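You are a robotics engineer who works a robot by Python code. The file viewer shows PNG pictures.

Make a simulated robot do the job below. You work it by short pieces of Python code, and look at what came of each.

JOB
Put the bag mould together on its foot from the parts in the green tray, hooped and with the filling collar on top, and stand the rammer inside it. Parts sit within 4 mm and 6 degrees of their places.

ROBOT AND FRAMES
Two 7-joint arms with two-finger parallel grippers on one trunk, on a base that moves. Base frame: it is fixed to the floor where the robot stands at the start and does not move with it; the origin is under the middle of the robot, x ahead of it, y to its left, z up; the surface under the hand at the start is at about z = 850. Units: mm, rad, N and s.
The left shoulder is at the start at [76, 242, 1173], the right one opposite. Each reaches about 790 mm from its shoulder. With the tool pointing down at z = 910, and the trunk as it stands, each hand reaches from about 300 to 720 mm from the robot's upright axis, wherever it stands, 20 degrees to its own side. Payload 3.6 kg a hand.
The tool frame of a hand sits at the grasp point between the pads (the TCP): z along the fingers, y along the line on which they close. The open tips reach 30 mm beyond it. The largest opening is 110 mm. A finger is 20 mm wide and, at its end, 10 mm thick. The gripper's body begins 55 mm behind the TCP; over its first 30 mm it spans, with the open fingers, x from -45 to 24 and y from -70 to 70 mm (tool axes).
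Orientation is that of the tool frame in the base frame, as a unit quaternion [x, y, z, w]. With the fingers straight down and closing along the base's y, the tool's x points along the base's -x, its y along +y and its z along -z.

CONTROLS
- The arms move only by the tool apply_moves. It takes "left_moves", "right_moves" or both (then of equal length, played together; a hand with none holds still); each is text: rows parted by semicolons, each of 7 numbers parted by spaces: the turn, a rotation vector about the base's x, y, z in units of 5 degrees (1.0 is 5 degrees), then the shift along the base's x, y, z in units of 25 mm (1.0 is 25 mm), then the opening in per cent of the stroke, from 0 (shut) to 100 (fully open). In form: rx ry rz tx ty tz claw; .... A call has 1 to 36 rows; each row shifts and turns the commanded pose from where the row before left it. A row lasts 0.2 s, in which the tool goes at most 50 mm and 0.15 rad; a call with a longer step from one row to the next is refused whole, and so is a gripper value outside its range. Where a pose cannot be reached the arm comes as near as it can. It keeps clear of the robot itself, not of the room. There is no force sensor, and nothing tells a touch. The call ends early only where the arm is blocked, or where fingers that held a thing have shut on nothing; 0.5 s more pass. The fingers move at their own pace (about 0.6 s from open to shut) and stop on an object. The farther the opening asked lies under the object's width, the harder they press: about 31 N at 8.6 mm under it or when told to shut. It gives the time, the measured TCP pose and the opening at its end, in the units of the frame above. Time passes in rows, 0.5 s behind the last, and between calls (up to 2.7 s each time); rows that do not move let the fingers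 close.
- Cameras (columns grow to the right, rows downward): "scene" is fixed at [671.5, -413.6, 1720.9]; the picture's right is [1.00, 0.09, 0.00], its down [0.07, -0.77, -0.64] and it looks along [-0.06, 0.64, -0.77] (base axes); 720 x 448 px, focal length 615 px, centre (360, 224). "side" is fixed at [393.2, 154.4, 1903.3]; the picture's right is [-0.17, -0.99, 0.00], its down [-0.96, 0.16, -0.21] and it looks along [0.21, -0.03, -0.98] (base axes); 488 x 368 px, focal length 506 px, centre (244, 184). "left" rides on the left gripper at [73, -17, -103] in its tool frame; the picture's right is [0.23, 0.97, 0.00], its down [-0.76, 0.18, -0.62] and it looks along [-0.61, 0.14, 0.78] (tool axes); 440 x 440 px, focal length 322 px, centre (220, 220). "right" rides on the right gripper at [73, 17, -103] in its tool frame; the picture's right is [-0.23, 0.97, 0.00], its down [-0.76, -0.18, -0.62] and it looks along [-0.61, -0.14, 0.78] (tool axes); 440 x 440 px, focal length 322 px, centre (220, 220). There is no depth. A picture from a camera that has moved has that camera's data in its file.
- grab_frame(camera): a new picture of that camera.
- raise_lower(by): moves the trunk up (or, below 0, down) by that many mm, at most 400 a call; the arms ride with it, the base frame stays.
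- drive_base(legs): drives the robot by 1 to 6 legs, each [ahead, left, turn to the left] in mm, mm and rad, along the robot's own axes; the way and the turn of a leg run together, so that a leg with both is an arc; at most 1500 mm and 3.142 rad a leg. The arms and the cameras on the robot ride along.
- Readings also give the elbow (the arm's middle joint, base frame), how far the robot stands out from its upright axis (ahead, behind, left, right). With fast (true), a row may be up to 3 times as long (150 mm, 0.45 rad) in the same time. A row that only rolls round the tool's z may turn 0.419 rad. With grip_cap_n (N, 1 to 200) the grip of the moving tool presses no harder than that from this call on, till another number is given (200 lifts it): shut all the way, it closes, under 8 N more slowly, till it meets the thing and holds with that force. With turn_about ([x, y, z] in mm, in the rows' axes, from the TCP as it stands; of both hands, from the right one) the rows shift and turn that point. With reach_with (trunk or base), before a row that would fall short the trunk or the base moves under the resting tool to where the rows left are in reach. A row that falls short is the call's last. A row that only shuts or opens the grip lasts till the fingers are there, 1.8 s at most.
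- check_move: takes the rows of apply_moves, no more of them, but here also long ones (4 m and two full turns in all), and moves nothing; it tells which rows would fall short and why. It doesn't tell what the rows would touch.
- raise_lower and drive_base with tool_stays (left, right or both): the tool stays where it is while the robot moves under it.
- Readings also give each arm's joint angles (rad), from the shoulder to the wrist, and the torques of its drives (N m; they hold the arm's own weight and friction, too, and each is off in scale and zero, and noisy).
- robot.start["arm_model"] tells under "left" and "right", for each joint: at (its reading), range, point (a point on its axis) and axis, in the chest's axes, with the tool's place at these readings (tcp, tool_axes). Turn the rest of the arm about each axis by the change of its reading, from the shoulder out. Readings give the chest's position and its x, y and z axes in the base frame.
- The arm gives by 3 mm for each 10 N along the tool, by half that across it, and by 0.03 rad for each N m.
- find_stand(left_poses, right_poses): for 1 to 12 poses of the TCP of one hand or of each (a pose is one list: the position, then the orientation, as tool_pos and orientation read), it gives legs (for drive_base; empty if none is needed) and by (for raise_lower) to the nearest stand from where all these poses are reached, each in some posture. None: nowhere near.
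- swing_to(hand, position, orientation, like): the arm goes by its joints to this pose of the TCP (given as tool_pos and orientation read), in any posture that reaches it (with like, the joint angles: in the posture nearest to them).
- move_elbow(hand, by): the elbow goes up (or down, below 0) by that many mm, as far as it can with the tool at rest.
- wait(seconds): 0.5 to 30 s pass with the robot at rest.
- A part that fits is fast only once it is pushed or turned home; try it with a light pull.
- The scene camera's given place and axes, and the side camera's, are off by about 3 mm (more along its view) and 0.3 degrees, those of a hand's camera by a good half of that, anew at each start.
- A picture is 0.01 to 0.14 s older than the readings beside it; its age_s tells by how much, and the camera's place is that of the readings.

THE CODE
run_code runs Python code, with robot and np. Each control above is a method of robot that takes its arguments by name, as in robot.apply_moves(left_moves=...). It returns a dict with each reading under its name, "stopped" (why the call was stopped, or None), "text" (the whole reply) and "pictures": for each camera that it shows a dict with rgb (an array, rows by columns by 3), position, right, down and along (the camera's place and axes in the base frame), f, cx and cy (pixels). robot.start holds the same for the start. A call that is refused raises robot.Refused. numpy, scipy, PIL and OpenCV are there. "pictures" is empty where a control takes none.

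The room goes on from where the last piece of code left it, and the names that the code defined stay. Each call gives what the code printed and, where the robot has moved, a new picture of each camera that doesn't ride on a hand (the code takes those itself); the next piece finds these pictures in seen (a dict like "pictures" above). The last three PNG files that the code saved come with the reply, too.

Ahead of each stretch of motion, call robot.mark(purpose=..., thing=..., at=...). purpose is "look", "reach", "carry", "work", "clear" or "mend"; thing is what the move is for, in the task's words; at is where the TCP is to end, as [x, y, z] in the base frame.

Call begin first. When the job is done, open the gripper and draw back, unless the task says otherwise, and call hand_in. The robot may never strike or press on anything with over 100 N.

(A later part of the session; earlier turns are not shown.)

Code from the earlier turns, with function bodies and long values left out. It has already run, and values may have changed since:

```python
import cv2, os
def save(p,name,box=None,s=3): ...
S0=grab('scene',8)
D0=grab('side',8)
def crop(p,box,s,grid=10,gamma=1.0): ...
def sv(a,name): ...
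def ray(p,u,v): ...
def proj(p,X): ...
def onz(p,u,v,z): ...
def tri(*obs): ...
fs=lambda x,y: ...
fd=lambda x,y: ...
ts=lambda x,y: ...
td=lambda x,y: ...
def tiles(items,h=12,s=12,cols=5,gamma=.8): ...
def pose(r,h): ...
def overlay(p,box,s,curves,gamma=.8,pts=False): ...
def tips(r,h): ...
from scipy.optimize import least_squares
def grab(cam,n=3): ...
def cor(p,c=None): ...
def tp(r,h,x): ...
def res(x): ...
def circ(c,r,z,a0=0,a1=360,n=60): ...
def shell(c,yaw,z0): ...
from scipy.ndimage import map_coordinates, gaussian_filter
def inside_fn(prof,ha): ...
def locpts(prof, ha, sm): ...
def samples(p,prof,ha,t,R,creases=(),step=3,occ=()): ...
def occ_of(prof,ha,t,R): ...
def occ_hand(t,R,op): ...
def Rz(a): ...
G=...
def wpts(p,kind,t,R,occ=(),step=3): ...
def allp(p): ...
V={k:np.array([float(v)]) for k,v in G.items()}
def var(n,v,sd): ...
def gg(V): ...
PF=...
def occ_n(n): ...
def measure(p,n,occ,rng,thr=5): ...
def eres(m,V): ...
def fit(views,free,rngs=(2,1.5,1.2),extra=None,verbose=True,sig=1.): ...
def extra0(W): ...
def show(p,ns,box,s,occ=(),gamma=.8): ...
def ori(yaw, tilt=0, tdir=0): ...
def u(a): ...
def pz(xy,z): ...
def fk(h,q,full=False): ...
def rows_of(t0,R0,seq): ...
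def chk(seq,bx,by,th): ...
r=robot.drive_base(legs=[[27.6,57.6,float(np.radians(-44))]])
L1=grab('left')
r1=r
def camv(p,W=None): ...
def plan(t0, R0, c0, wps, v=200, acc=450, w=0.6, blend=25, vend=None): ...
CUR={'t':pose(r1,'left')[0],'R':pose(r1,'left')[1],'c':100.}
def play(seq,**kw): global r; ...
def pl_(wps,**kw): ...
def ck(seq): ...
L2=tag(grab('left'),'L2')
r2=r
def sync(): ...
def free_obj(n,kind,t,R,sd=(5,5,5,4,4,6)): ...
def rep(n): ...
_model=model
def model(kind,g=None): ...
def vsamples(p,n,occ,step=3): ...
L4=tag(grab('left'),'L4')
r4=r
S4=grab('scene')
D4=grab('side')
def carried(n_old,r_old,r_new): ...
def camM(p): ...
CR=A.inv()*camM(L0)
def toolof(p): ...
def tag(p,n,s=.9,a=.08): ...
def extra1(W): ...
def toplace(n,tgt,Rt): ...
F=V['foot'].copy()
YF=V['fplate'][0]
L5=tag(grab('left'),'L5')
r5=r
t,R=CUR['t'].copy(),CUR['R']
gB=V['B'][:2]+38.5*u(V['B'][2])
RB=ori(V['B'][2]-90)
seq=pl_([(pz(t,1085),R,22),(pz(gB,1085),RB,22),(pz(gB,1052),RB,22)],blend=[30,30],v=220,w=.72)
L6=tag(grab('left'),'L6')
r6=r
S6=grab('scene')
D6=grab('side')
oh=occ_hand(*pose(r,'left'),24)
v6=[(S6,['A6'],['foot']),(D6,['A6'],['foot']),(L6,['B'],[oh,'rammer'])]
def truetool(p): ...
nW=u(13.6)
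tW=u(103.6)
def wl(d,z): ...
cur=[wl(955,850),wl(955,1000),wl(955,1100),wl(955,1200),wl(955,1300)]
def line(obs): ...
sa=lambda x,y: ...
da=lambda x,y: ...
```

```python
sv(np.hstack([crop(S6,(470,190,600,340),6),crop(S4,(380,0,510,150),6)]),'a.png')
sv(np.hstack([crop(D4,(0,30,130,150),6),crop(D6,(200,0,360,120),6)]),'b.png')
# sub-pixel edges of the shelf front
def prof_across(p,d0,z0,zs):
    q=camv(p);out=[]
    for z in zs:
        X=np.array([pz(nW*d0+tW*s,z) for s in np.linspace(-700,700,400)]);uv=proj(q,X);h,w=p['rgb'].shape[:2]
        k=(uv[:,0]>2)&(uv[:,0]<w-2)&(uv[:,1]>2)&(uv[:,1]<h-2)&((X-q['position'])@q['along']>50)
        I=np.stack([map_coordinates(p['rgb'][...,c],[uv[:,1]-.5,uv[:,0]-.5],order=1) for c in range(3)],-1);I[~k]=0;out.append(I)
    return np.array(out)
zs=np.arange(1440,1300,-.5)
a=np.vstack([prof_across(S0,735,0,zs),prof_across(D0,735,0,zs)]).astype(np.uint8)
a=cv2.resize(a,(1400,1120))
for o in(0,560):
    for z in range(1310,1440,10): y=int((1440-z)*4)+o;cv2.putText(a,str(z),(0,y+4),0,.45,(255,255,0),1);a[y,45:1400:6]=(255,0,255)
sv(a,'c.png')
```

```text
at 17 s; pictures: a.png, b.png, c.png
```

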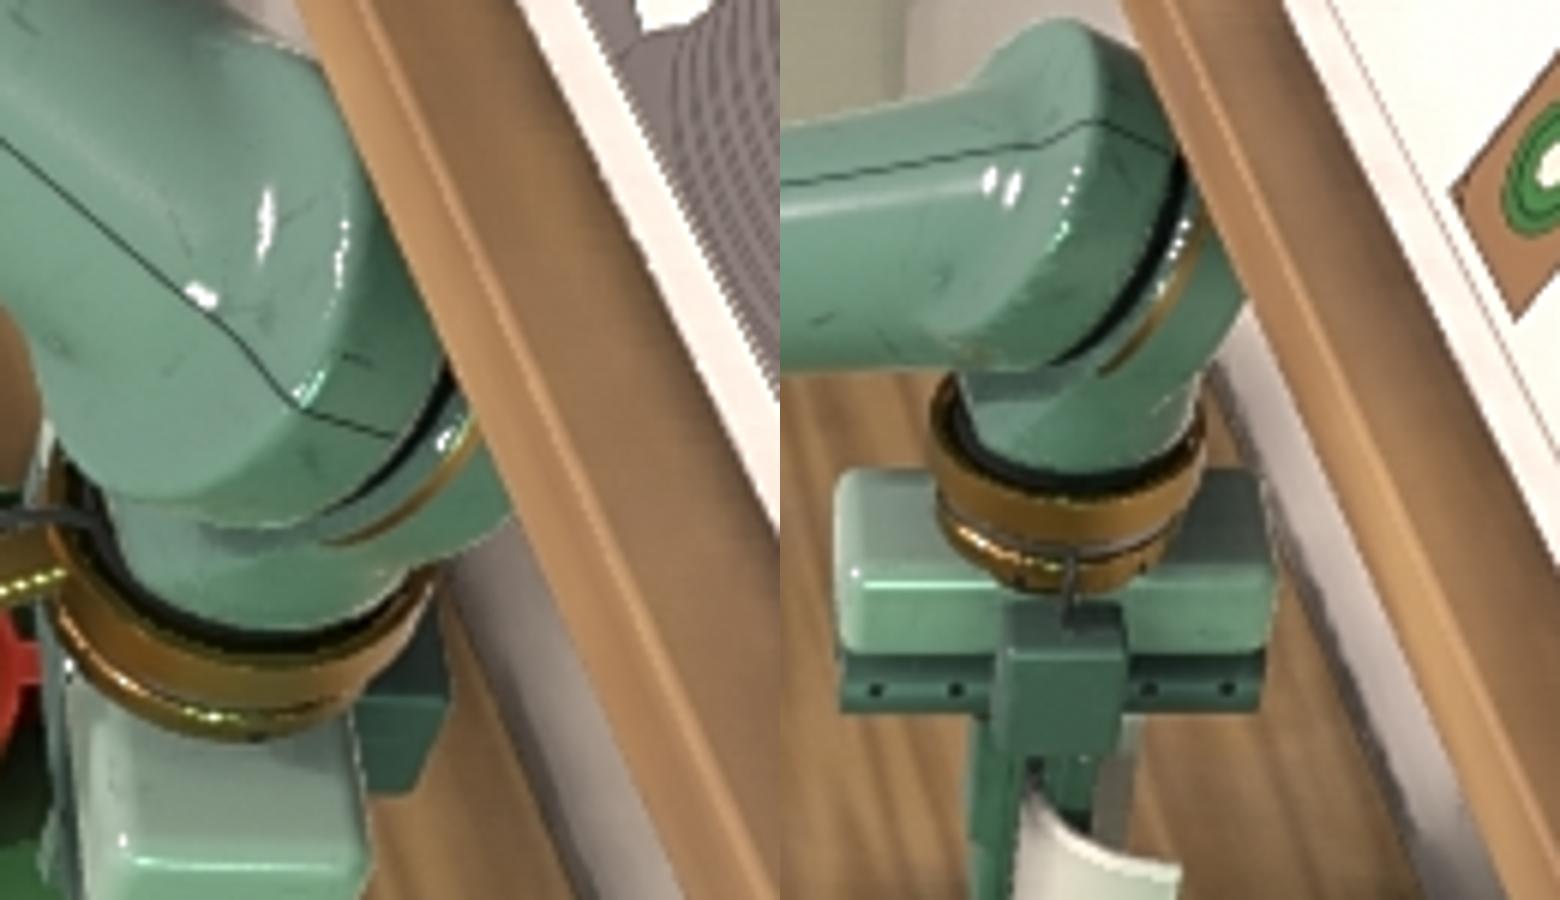

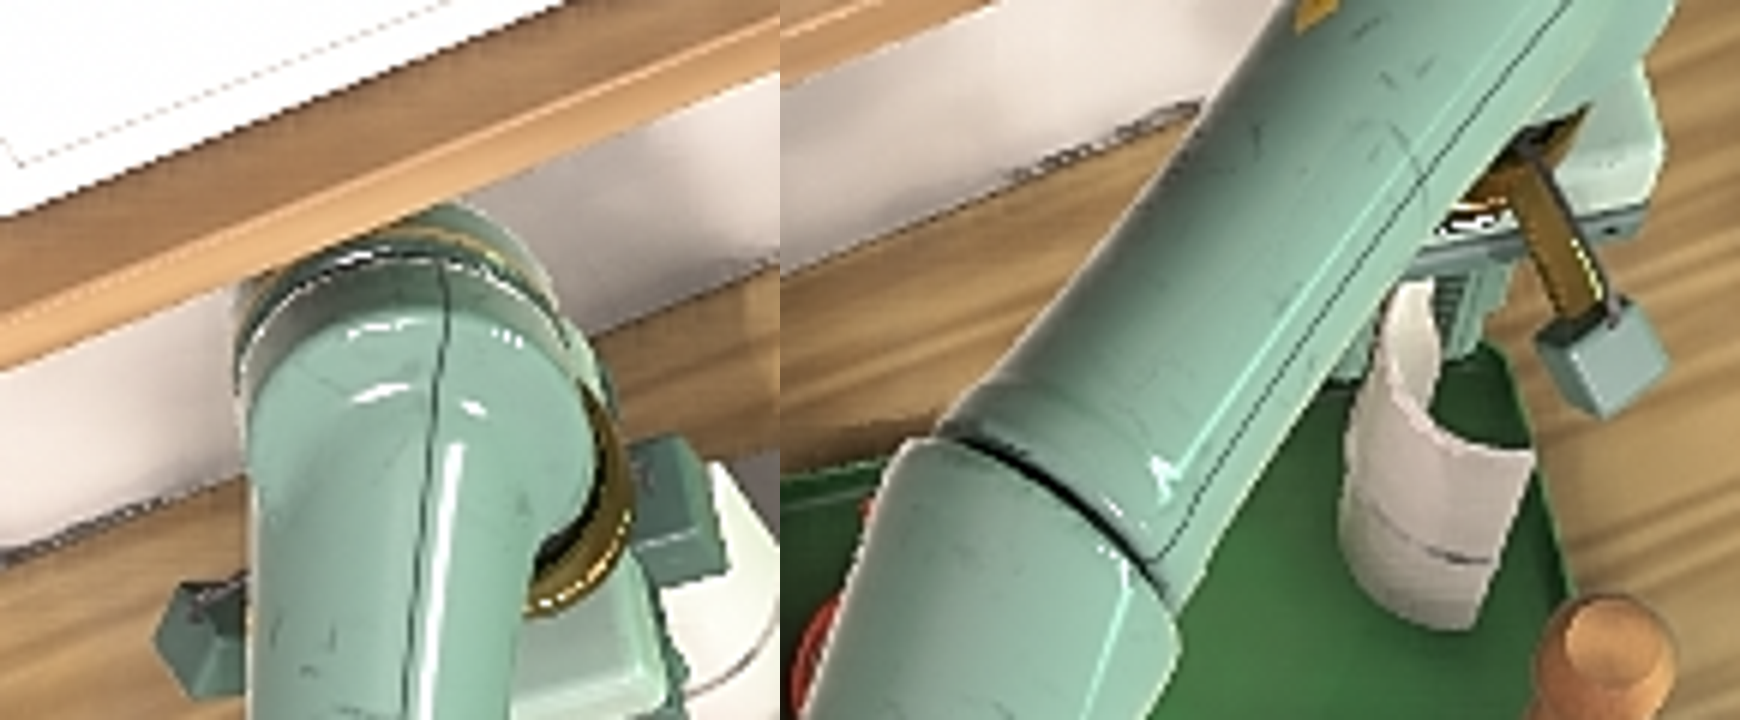

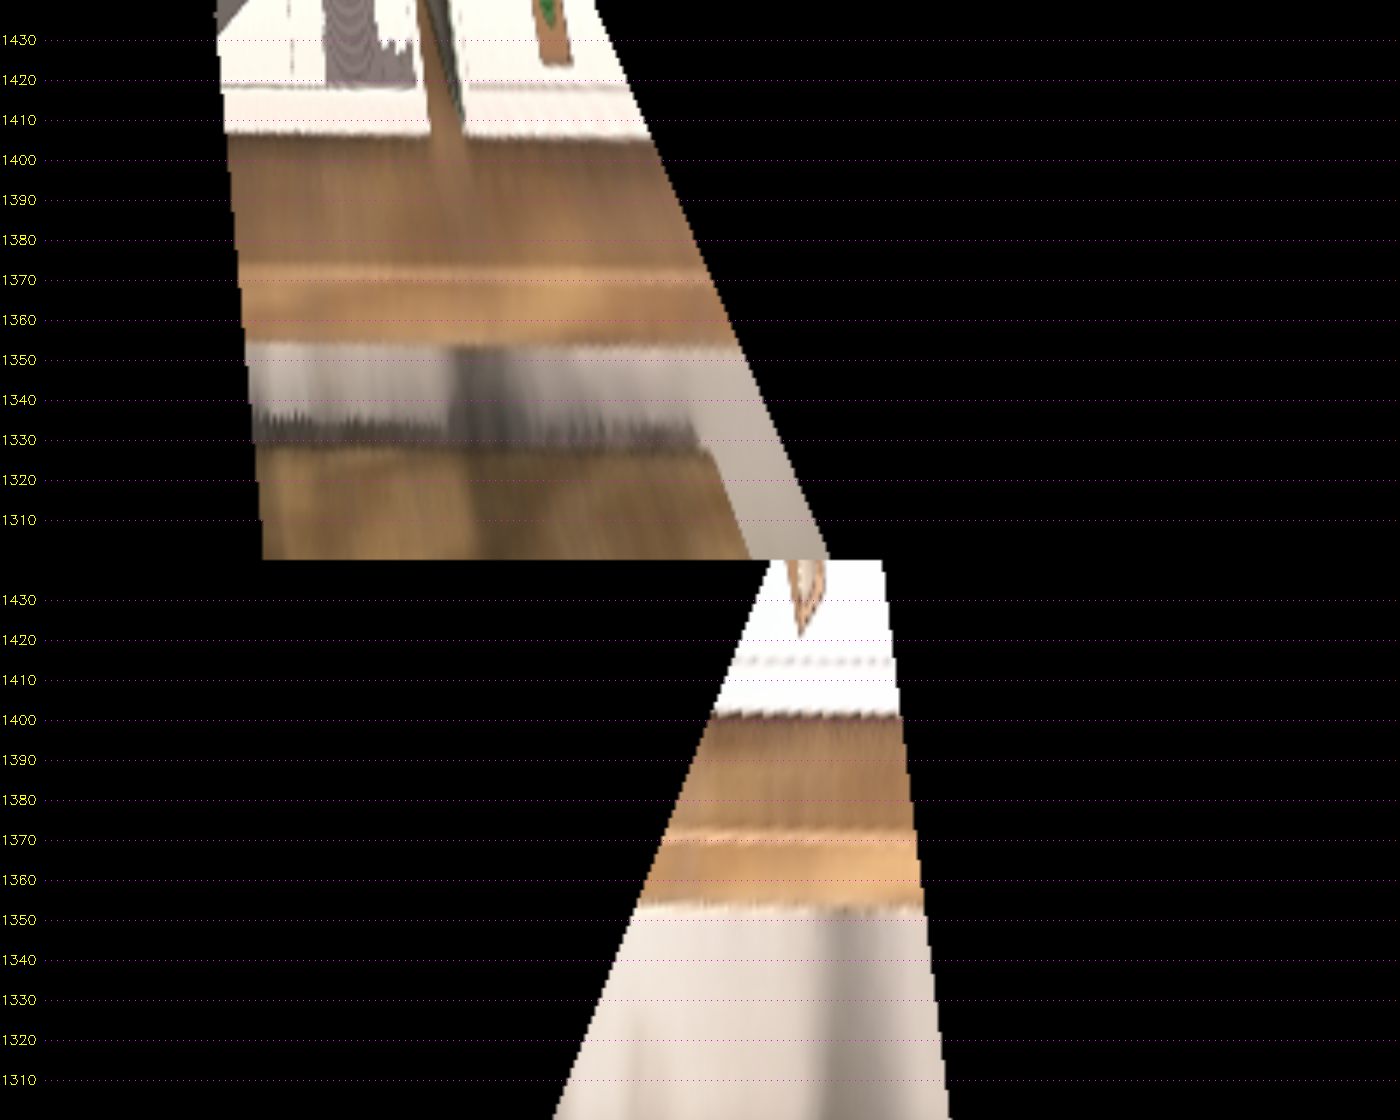

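```python
print('wrist top',tri((camv(S4),(380+(1098-780)/6,122/6)),(camv(D4),(447/6,30+312/6))),pose(r4,'left')[0])
BIAS=np.array([.8,.4,0])
t=pz(gB,989)-BIAS
robot.mark(purpose='reach',thing='second half of the bag mould',at=t.tolist())
play(pl_([(t,RB,18)],v=130)+[(t,RB,11),(t,RB,0)])
L7=tag(grab('left'),'L7');r7=r;S7=grab('scene')
oh=occ_hand(*pose(r,'left'),5)
free_obj('B7','shell',*PF['B'][1](V))
fit([(L7,['B7'],[oh]),(S7,['B7'],[oh])],['B7','d_L7'],rngs=(2.5,1.5,1));rep('B7');rep('B')
sv(show(L7,['B7'],(0,0,440,300),3,[oh]),'a.png')
```

```text
wrist top (array([ 707.87,  336.03, 1253.52]), [array([-0.11,  0.06]), array([-0.06, -0.11])]) [ 709.6  356.8 1022.8]
7 rows; stopped: None | tcp [798.1 -29.8 989.1] err [ 0.07 -1.07  0.1 ] [ 0.12 -0.11  0.06] open 4.4 t 19.5
  q [-1.175, 2.327, 1.07, 0.923, 2.416, -1.7, 1.37] tau [16.31, 1.53, 5.49, -1.42, -0.1, 0.27, 0.07] elbow [575.8, 158.2, 1214.9] chest [88.1, 1.5, 1175.9]
B7 [-0.39  0.55  0.32  0.15 -0.2  -0.63]±[0.2  0.46 0.88 0.09 0.09 0.13]; d_L7 [ 0.9  -0.33 -0.49  0.01  0.02  0.01]±[0.48 0.46 0.75 0.07 0.07 0.08]
[('left', 'B7', 195, 0.1), ('scene', 'B7', 189, 0.11)]
B7 at [800.32 -66.23 855.84] lean(x,y) deg [-0.21 -0.15] yaw 92.17
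B at [800.71 -66.79 855.52] lean(x,y) deg [0. 0.] yaw 92.81
at 20 s; pictures: scene, side, a.png
```

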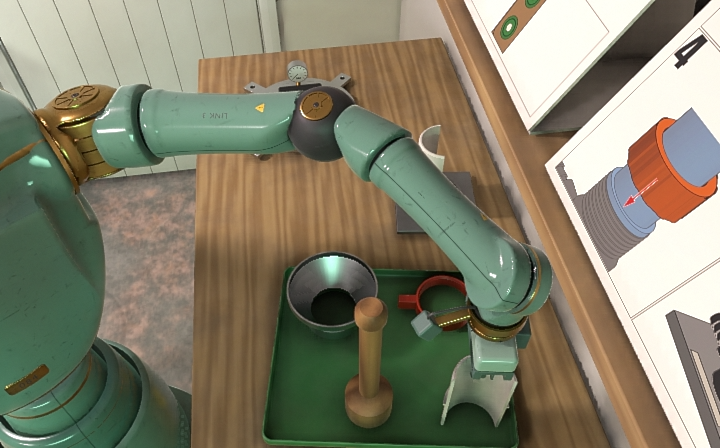

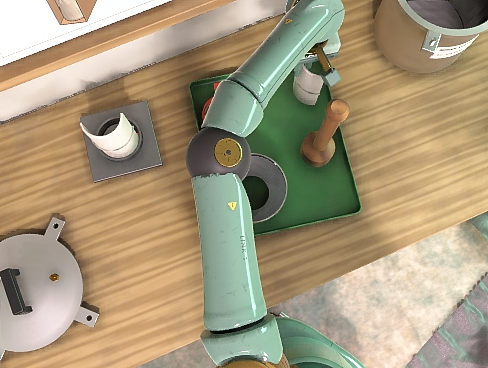

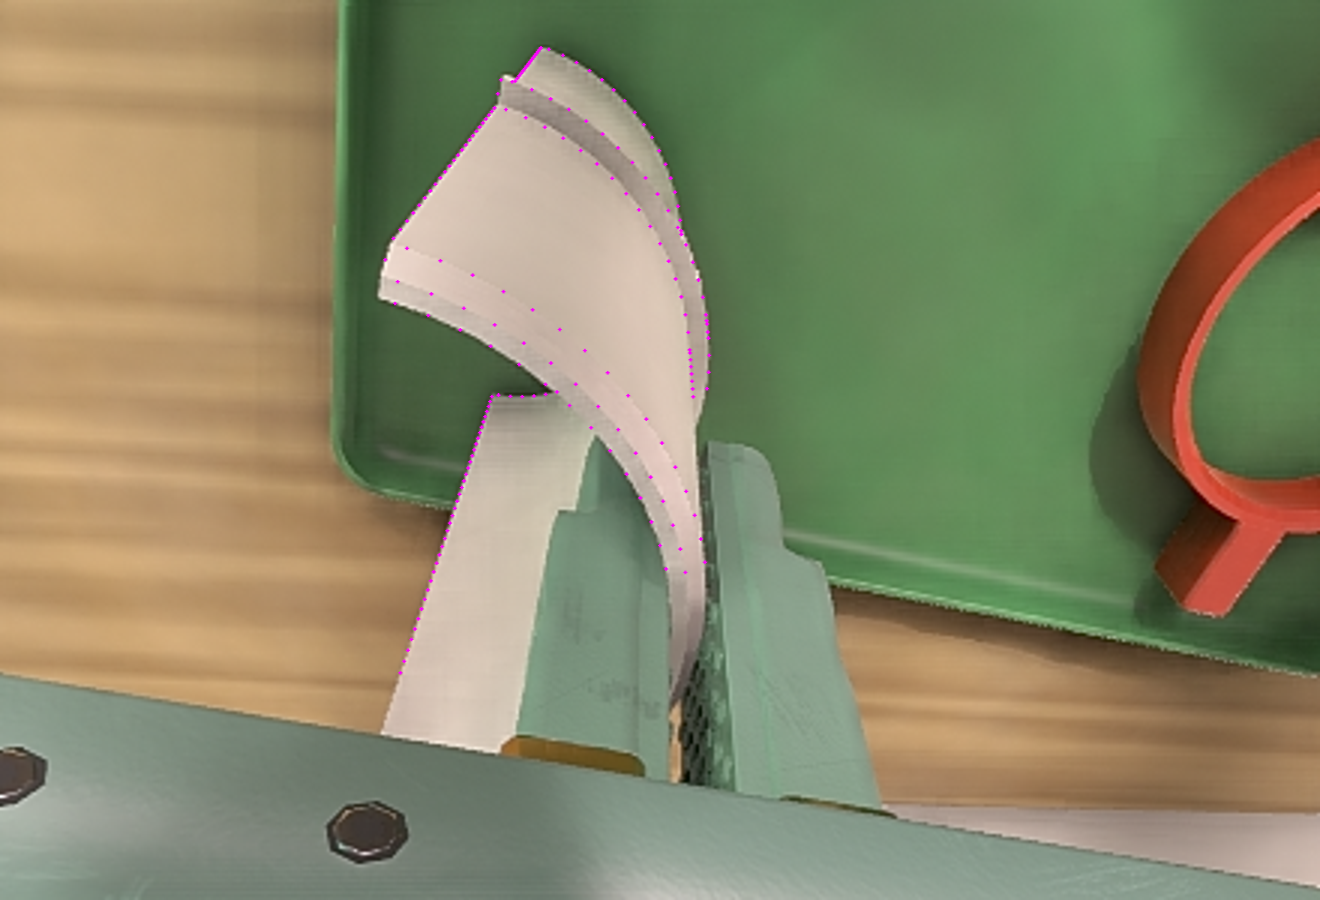

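```python
ZS=864.
tB,RpB=toplace('B7',pz(F,ZS),Rz(YF));print(tB)
e=pz(u(YF),0);ey=pz(u(YF+90),0);up=np.array([0,0,1.])
robot.mark(purpose='carry',thing='second half of the bag mould',at=tB.tolist())
seq=pl_([(CUR['t']+52*up,RB,0),(tB+16*e-120*ey+42*up,RpB,0),(tB+6*e+28*up,RpB,0)],blend=[28,40],v=200,w=.7)
ck(seq);play(seq)
L8=tag(grab('left'),'L8');r8=r;S8=grab('scene');D8=grab('side')
oh=occ_hand(*pose(r,'left'),5)
free_obj('B8','shell',pz(F,ZS)+6*e+28*up,Rz(YF))
oc=[oh,'B8','A6','foot']
fit([(L8,['A6','foot'],oc)],['d_L8'],rngs=(3,1.5,1))
v8=[(L8,['B8','A6','foot'],oc),(S8,['B8','A6'],oc),(D8,['B8'],oc)]
fit(v8,['B8','d_L8'],rngs=(3,2,1.5,1,1));rep('B8');rep('A6');rep('foot')
sv(show(L8,['B8','A6','foot'],(0,0,360,300),3.5,oc),'a.png')
sv(np.hstack([show(S8,['B8','A6','foot'],(385,110,490,245),7,oc),show(D8,['B8','A6','foot'],(70,70,175,205),7,oc)]),'b.png')
```

```text
[785.44 365.97 997.06]
18 every row is in reach
18 rows; stopped: None | tcp [ 791.3  366.1 1024.4] err [-0.11 -0.43 -0.66] [-0.13  0.09  0.16] open 4.4 t 23.5
  q [-0.731, 1.573, 1.068, 0.932, 2.199, -2.129, -0.611] tau [6.18, 11.09, 6.45, 1.38, -0.07, 0.11, 0.05] elbow [504.9, 369.8, 1179.3] chest [88.1, 1.2, 1174.2]
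d_L8 [-0.5  -0.59 -0.73  0.04 -0.02 -0.05]±[0.26 0.17 0.24 0.05 0.06 0.07]
[('left', 'A6', 216, 0.24), ('left', 'foot', 68, 0.25)]
B8 [-0.75 -2.21  0.33 -0.13  0.21  0.38]±[0.13 0.15 0.38 0.08 0.08 0.12]; d_L8 [-0.57 -0.61 -0.66  0.04 -0.02 -0.03]±[0.24 0.16 0.21 0.04 0.06 0.07]
[('left', 'B8', 195, 0.11), ('left', 'A6', 215, 0.2), ('left', 'foot', 70, 0.2), ('scene', 'B8', 152, 0.2), ('scene', 'A6', 168, 0.2), ('side', 'B8', 141, 0.19)]
B8 at [752.97 360.4  892.33] lean(x,y) deg [0.21 0.13] yaw 5.74
A6 at [747.86 362.87 864.35] lean(x,y) deg [0.01 0.01] yaw 185.45
foot at [747.75 362.05 860.69] lean(x,y) deg [0. 0.] yaw 0.0
at 24 s; pictures: scene, side, a.png, b.png
```

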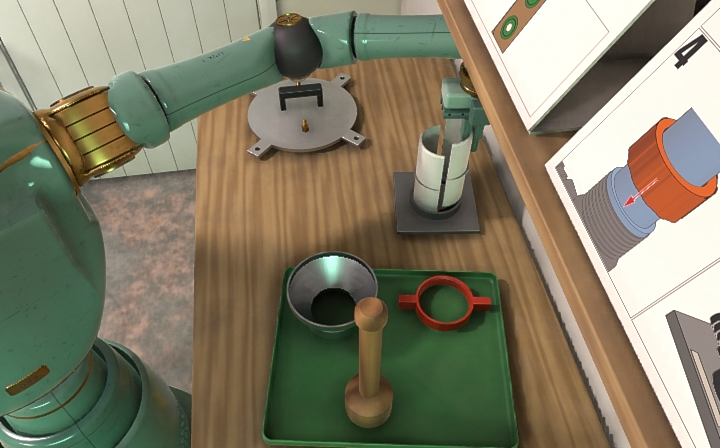

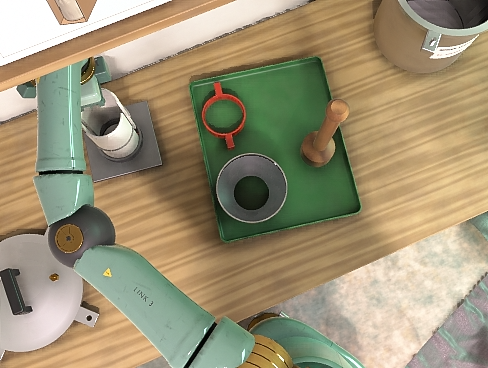

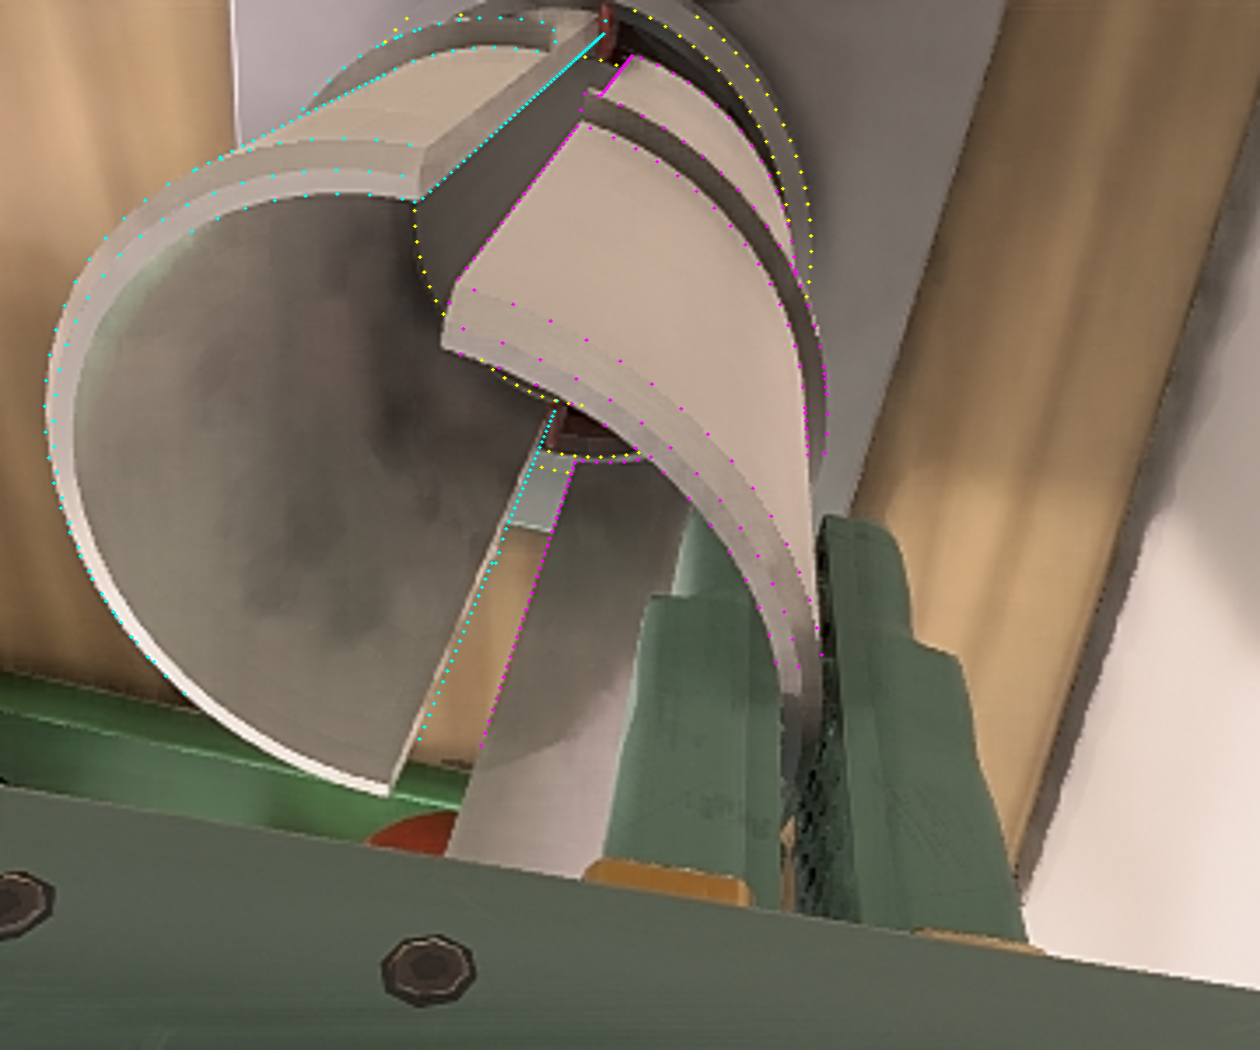

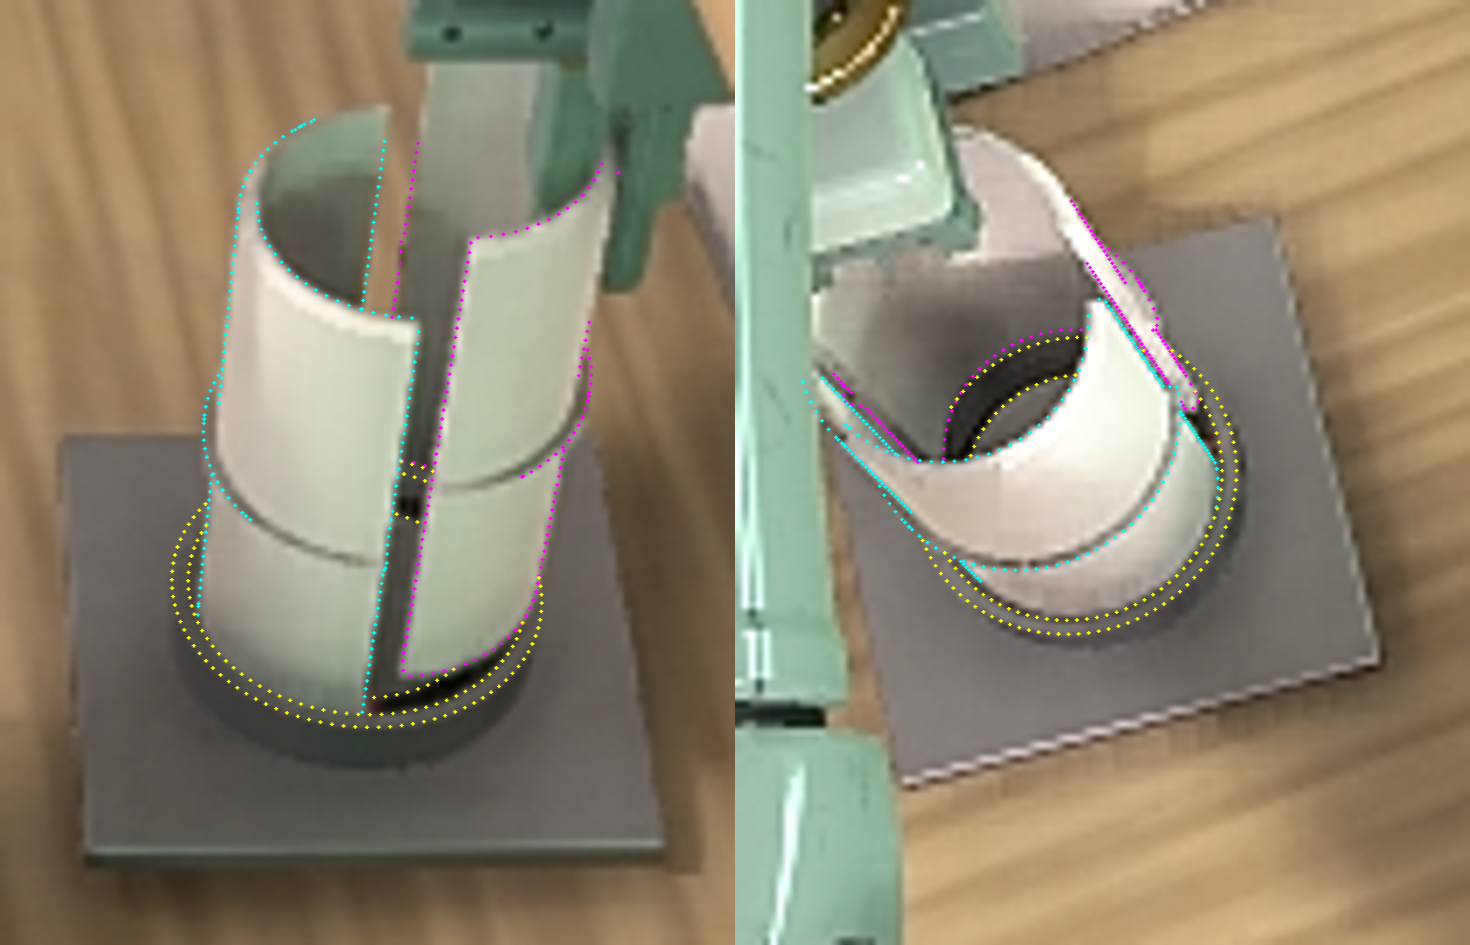

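```python
fit(v8+[(D6,['A6'],['foot'])],['B8','A6','d_L8'],rngs=(1,1));rep('B8');rep('A6')
t,R=toplace('B8',pz(F,ZS-1.8)+.4*e+.2*ey,Rz(YF));print(t,CUR['t'])
robot.mark(purpose='carry',thing='second half of the bag mould',at=t.tolist())
play(pl_([(t+[0,0,22],R,0),(t,R,0)],v=28,blend=3))
L9=tag(grab('left'),'L9');r9=r;S9=grab('scene');D9=grab('side')
free_obj('B9','shell',pz(F,ZS),Rz(YF))
oh=occ_hand(*pose(r,'left'),5);oc=[oh,'B9','A6','foot']
v9=[(L9,['B9','A6','foot'],oc),(S9,['B9','A6'],oc),(D9,['B9'],oc)]
fit([(L9,['A6','foot'],oc)],['d_L9'],rngs=(3,1.5,1))
fit(v9,['B9','d_L9'],rngs=(2.5,1.5,1,1));rep('B9');rep('A6')
sv(show(L9,['B9','A6','foot'],(0,0,360,300),3.5,oc),'a.png')
sv(np.hstack([show(S9,['B9','A6','foot'],(385,110,490,245),7,oc),show(D9,['B9','A6','foot'],(70,70,175,205),7,oc)]),'b.png')
```

```text
B8 [-0.69 -2.22  0.43 -0.16  0.21  0.36]±[0.15 0.16 0.43 0.09 0.09 0.13]; A6 [-0.09  0.5   2.09 -0.09  0.02 -0.2 ]±[0.23 0.27 0.36 0.13 0.12 0.15]; d_L8 [-0.5  -0.61 -0.77  0.01 -0.03 -0.01]±[0.28 0.36 0.34 0.06 0.07 0.07]
[('left', 'B8', 195, 0.1), ('left', 'A6', 217, 0.21), ('left', 'foot', 70, 0.21), ('scene', 'B8', 152, 0.2), ('scene', 'A6', 166, 0.11), ('side', 'B8', 143, 0.19), ('side', 'A6', 189, 0.1)]
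B8 at [753.04 360.39 892.43] lean(x,y) deg [0.2  0.16] yaw 5.73
A6 at [747.66 362.55 864.09] lean(x,y) deg [0.02 0.09] yaw 185.16
[786.06 367.82 994.99] [ 791.41  366.53 1025.06]
7 rows; stopped: None | tcp [785.7 366.8 996.2] err [-0.36 -1.02  1.21] [-0.18 -0.11  0.2 ] open 4.4 t 25.4
  q [-0.744, 1.52, 1.025, 0.998, 2.154, -2.03, -0.649] tau [3.94, 9.43, 5.22, 0.63, -0.25, -0.02, 0.0] elbow [498.1, 380.3, 1166.5] chest [87.8, 1.1, 1174.2]
d_L9 [-1.24  0.25 -0.84  0.01  0.05 -0.02]±[0.24 0.19 0.38 0.05 0.06 0.07]
[('left', 'A6', 169, 0.36), ('left', 'foot', 93, 0.33)]
B9 [-0.31  0.84  0.13 -0.01 -0.18  0.04]±[0.16 0.23 0.5  0.12 0.09 0.13]; d_L9 [-1.16  0.29 -1.04 -0.01  0.05 -0.04]±[0.23 0.19 0.35 0.05 0.06 0.07]
[('left', 'B9', 166, 0.11), ('left', 'A6', 165, 0.41), ('left', 'foot', 94, 0.28), ('scene', 'B9', 122, 0.2), ('scene', 'A6', 148, 0.1), ('side', 'B9', 48, 0.2)]
B9 at [747.44 362.89 864.13] lean(x,y) deg [-0.18  0.01] yaw 5.41
A6 at [747.66 362.55 864.09] lean(x,y) deg [0.02 0.09] yaw 185.16
at 25 s; pictures: scene, side, a.png, b.png
```

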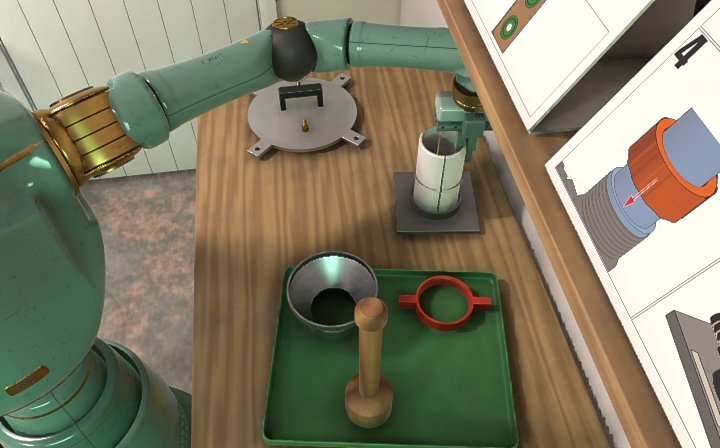

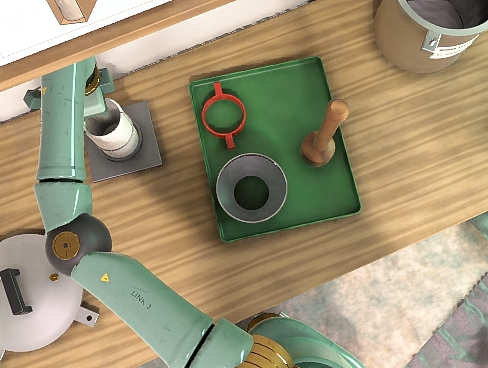

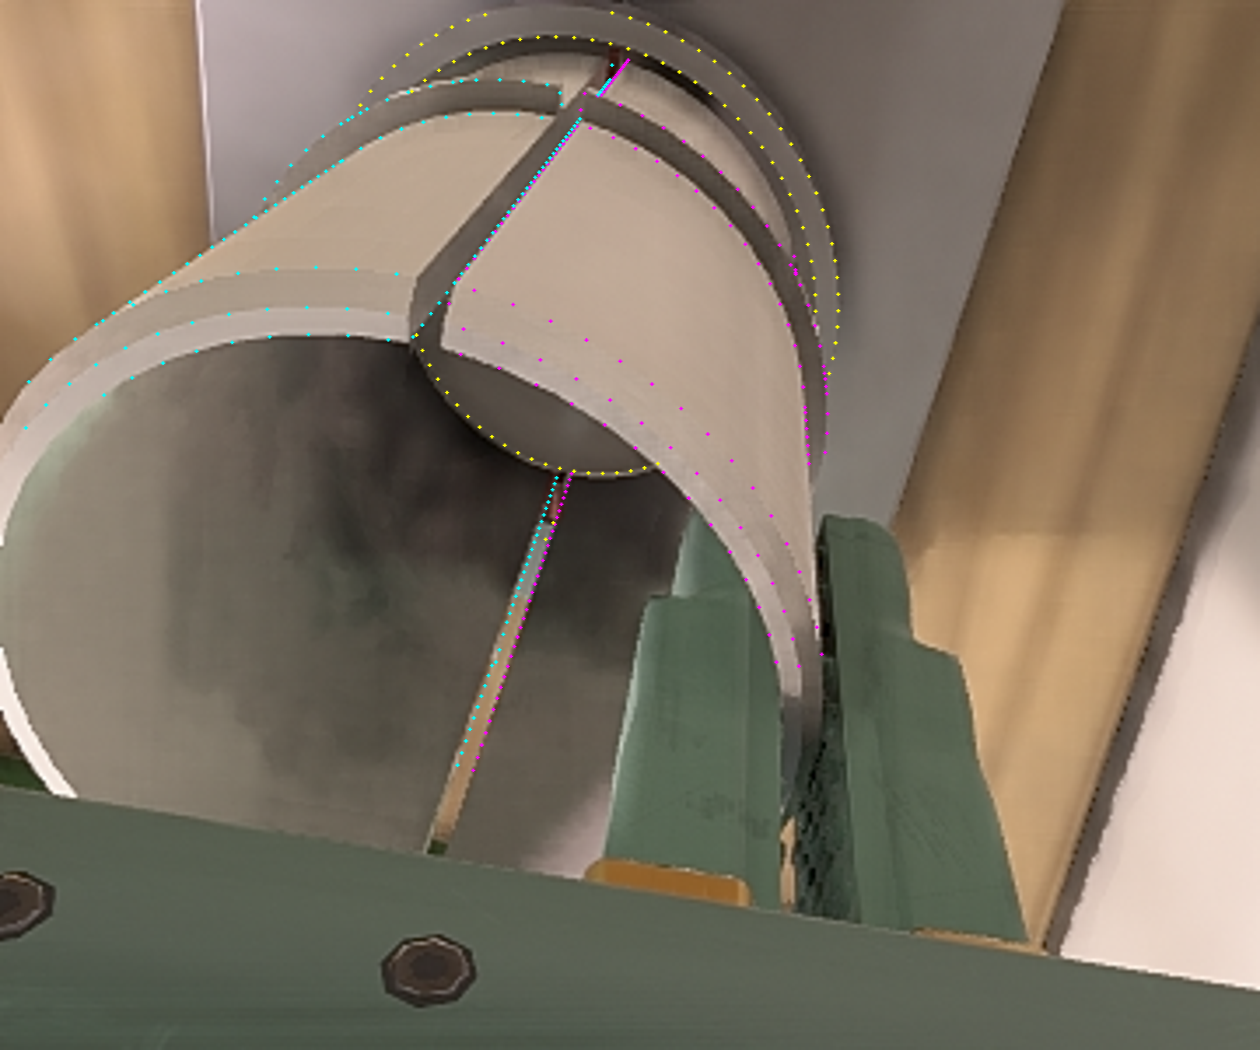

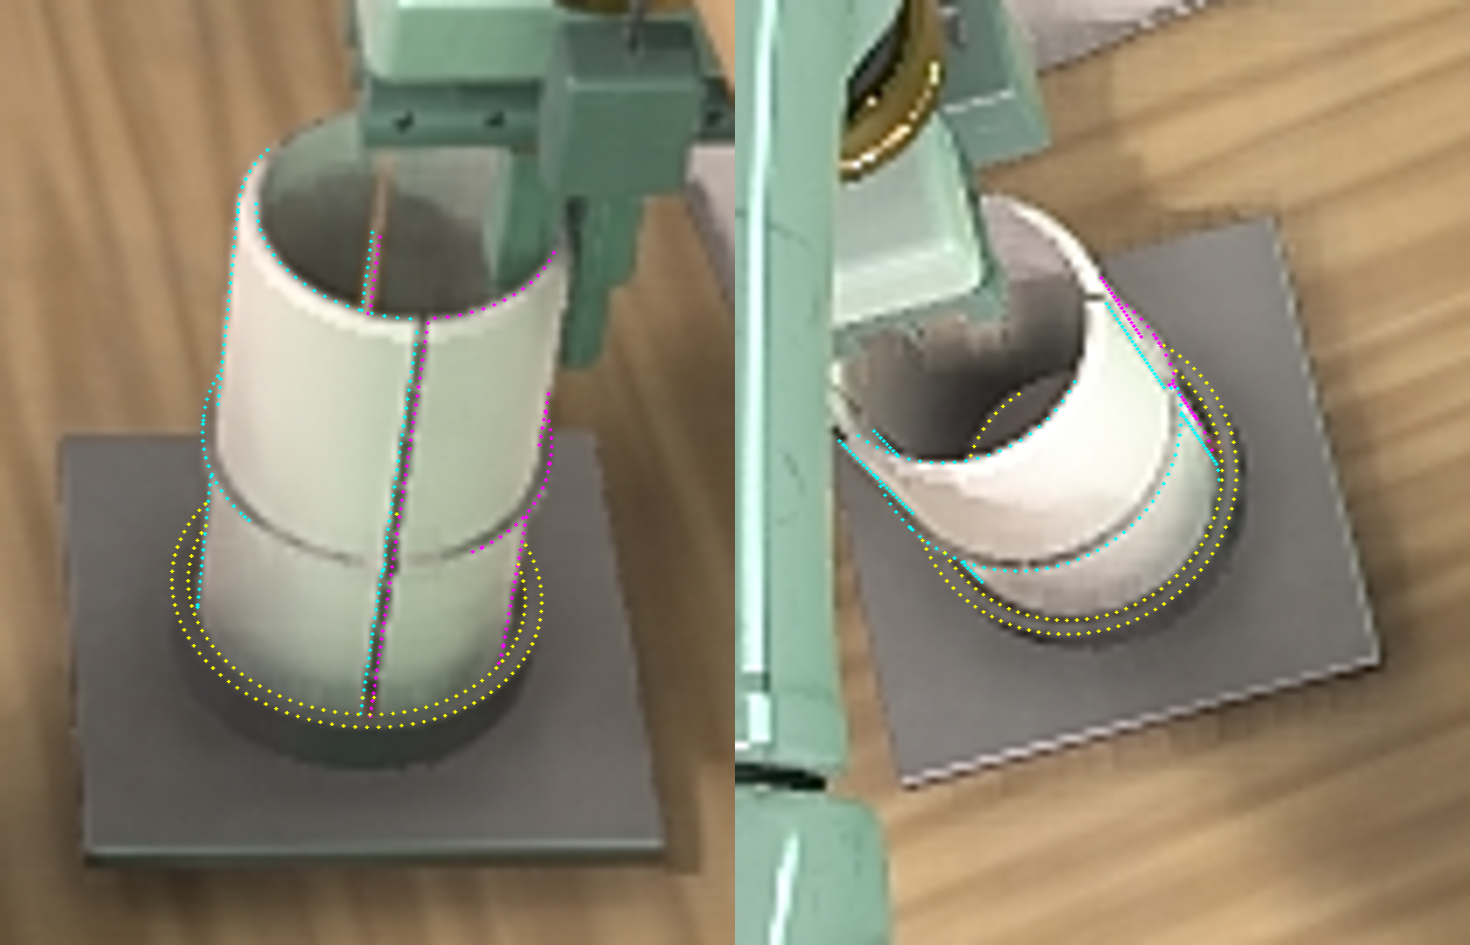

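```python
G.update(h_cr=1.5,h_cz=4);var('h_cr',[1.5],1);var('h_cz',[4],2)
def model(kind,g=None):
    g=g or gg(V)
    if kind=='hoop':
        a,b,h,c,z=g['h_ri'],g['h_ro'],g['h_h'],g['h_cr'],g['h_cz']
        return [(a+c,0),(b,0),(b,h),(a+c,h),(a,h-z),(a,z)],180,()
    return _model(kind,g)
def occ_ears(n,yaw):
    def f(W):
        t,R=PF[n][1](V);X=(W-t)@(R*Rz(yaw)).as_matrix()
        return (np.abs(X[...,0])>44)&(np.abs(X[...,0])<77)&(np.abs(X[...,1])<10)&(X[...,2]>-1)&(X[...,2]<27)
    return f
oe=occ_ears('hoop',2.8)
vh=[(S0,['hoop'],[oe]),(D0,['hoop'],[oe]),(L1,['hoop'],[oe,occ_hand(*pose(r1,'left'),110)]),(L6,['hoop','B'],[oe,occ_hand(*pose(r6,'left'),24)]),(L7,['hoop','B7'],[oe,occ_hand(*pose(r7,'left'),5)])]
V['h_h'][0]=23
fit(vh,['hoop','h_ri','h_ro','h_h','h_cr','h_cz','d_L6','d_L7'],rngs=(2,1.5,1))
def rect(c,yaw,x0,x1,y0,y1,z): return pz(c,z)+Rz(yaw).apply([[x0,y0,0],[x1,y0,0],[x1,y1,0],[x0,y1,0],[x0,y0,0]])
hz=V['zt'][0]+V['h_h'][0];hc=V['hoop']
cur=[rect(hc,2.8,-73,73,-7,7,hz),rect(hc,2.8,-100,70,56,56,871),rect(hc,147,55,65,-10,10,858),rect(hc,147,-55,-65,-10,10,858),circ(hc,V['h_ro'][0],hz)]
sv(np.hstack([overlay(camv(S0),(385,260,505,340),7,cur),overlay(camv(D0),(180,75,260,155),7,cur)]),'a.png')
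sv(np.hstack([overlay(camv(L1),(310,80,430,210),6,cur),show(L6,['hoop'],(340,10,440,170),4.875,[oe])]),'b.png')
```

```text
hoop [763.41 134.24]±[0.13 0.13]; h_ri [41.62]±[0.25]; h_ro [46.74]±[0.11]; h_h [20.81]±[0.43]; h_cr [1.37]±[0.29]; h_cz [2.72]±[0.71]; d_L6 [ 1.56 -0.84  0.15  0.04  0.   -0.01]±[0.18 0.24 0.29 0.05 0.05 0.05]; d_L7 [ 0.91 -0.23 -0.76  0.01  0.05 -0.01]±[0.15 0.16 0.27 0.05 0.05 0.05]
[('scene', 'hoop', 185, 0.19), ('side', 'hoop', 181, 0.2), ('left', 'hoop', 144, 0.13), ('left', 'hoop', 134, 0.18), ('left', 'B', 237, 0.11), ('left', 'hoop', 82, 0.18), ('left', 'B7', 195, 0.1)]
at 25 s; pictures: a.png, b.png
```

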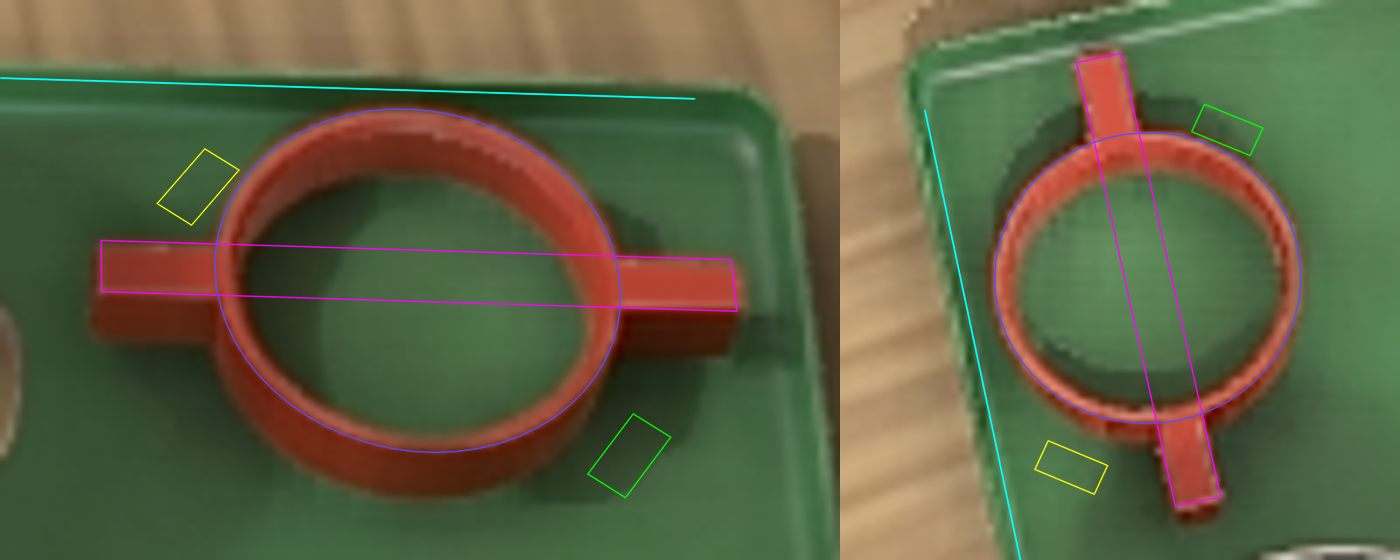

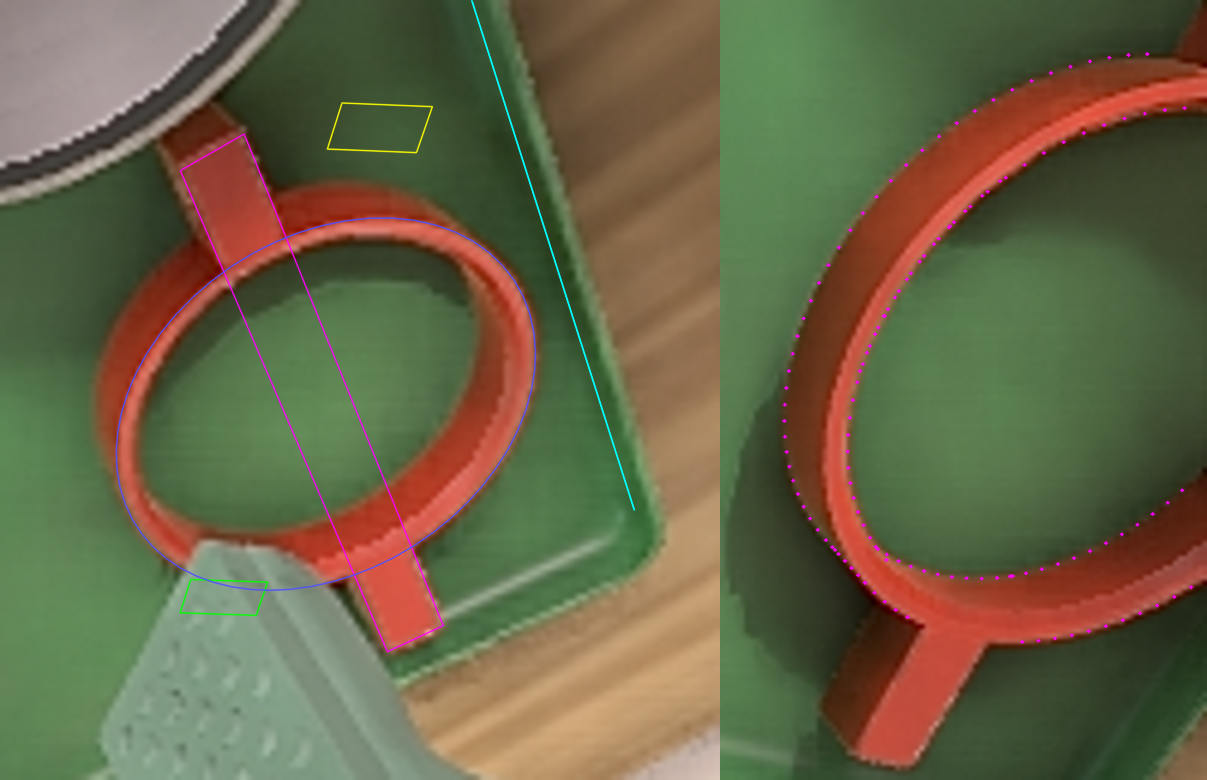

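```python
t,R=CUR['t'].copy(),CUR['R']
robot.mark(purpose='clear',thing='second half of the bag mould',at=(t+[0,0,3]).tolist())
play([(t+[0,0,1.5],R,10),(t+[0,0,3],R,22)])
RH=ori(-49.7);hc=V['hoop'].copy();th=pz(hc,888.5)
robot.mark(purpose='reach',thing='hoop',at=th.tolist())
seq=pl_([(pz(t,1074),R,22),(np.array([771,215,1055.]),ori(-60),85),(pz(hc,965),RH,100),(th,RH,100)],blend=[25,50,35],v=200,w=.7,vend=(60,5))
play(seq)
L10=tag(grab('left'),'L10');r10=r;S10=grab('scene');D10=grab('side')
oh=occ_hand(*pose(r,'left'),110)
fit([(L10,['hoop'],[oh,oe])],['d_L10'],rngs=(3,1.5,1));print(truetool(L10)[0]-th)
sv(show(L10,['hoop'],(0,0,440,330),3,[oh,oe]),'a.png')
sv(np.hstack([overlay(camv(S10),(385,220,505,340),7,tips(r,'left')),overlay(camv(D10),(60,50,180,170),7,[])]),'b.png')
```

```text
2 rows; stopped: None | tcp [785.4 368.3 997.1] err [-0.66  0.48 -0.89] [-0.35  0.05  0.2 ] open 23.6 t 26.5
  q [-0.74, 1.524, 1.025, 0.99, 2.159, -2.039, -0.649] tau [5.75, 10.52, 6.6, 1.15, -0.12, 0.01, 0.08] elbow [497.0, 377.4, 1168.4] chest [88.0, 1.1, 1174.2]
14 rows; stopped: None | tcp [763.2 134.  887.6] err [-0.21 -0.24 -0.9 ] [ 0.1  -0.05 -0.2 ] open 109.3 t 29.5
  q [-0.953, 1.929, 0.583, 1.351, 2.227, -1.271, 0.227] tau [11.51, 4.85, 6.57, -1.52, -0.12, 0.11, 0.01] elbow [553.4, 286.7, 1205.9] chest [87.9, 3.7, 1177.1]
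d_L10 [-0.84  2.6  -3.36 -0.03 -0.02 -0.01]±[0.21 0.22 0.17 0.07 0.08 0.08]
[('left', 'hoop', 157, 0.26)]
[ 0.34 -0.57  3.46]
at 30 s; pictures: scene, side, a.png, b.png
```

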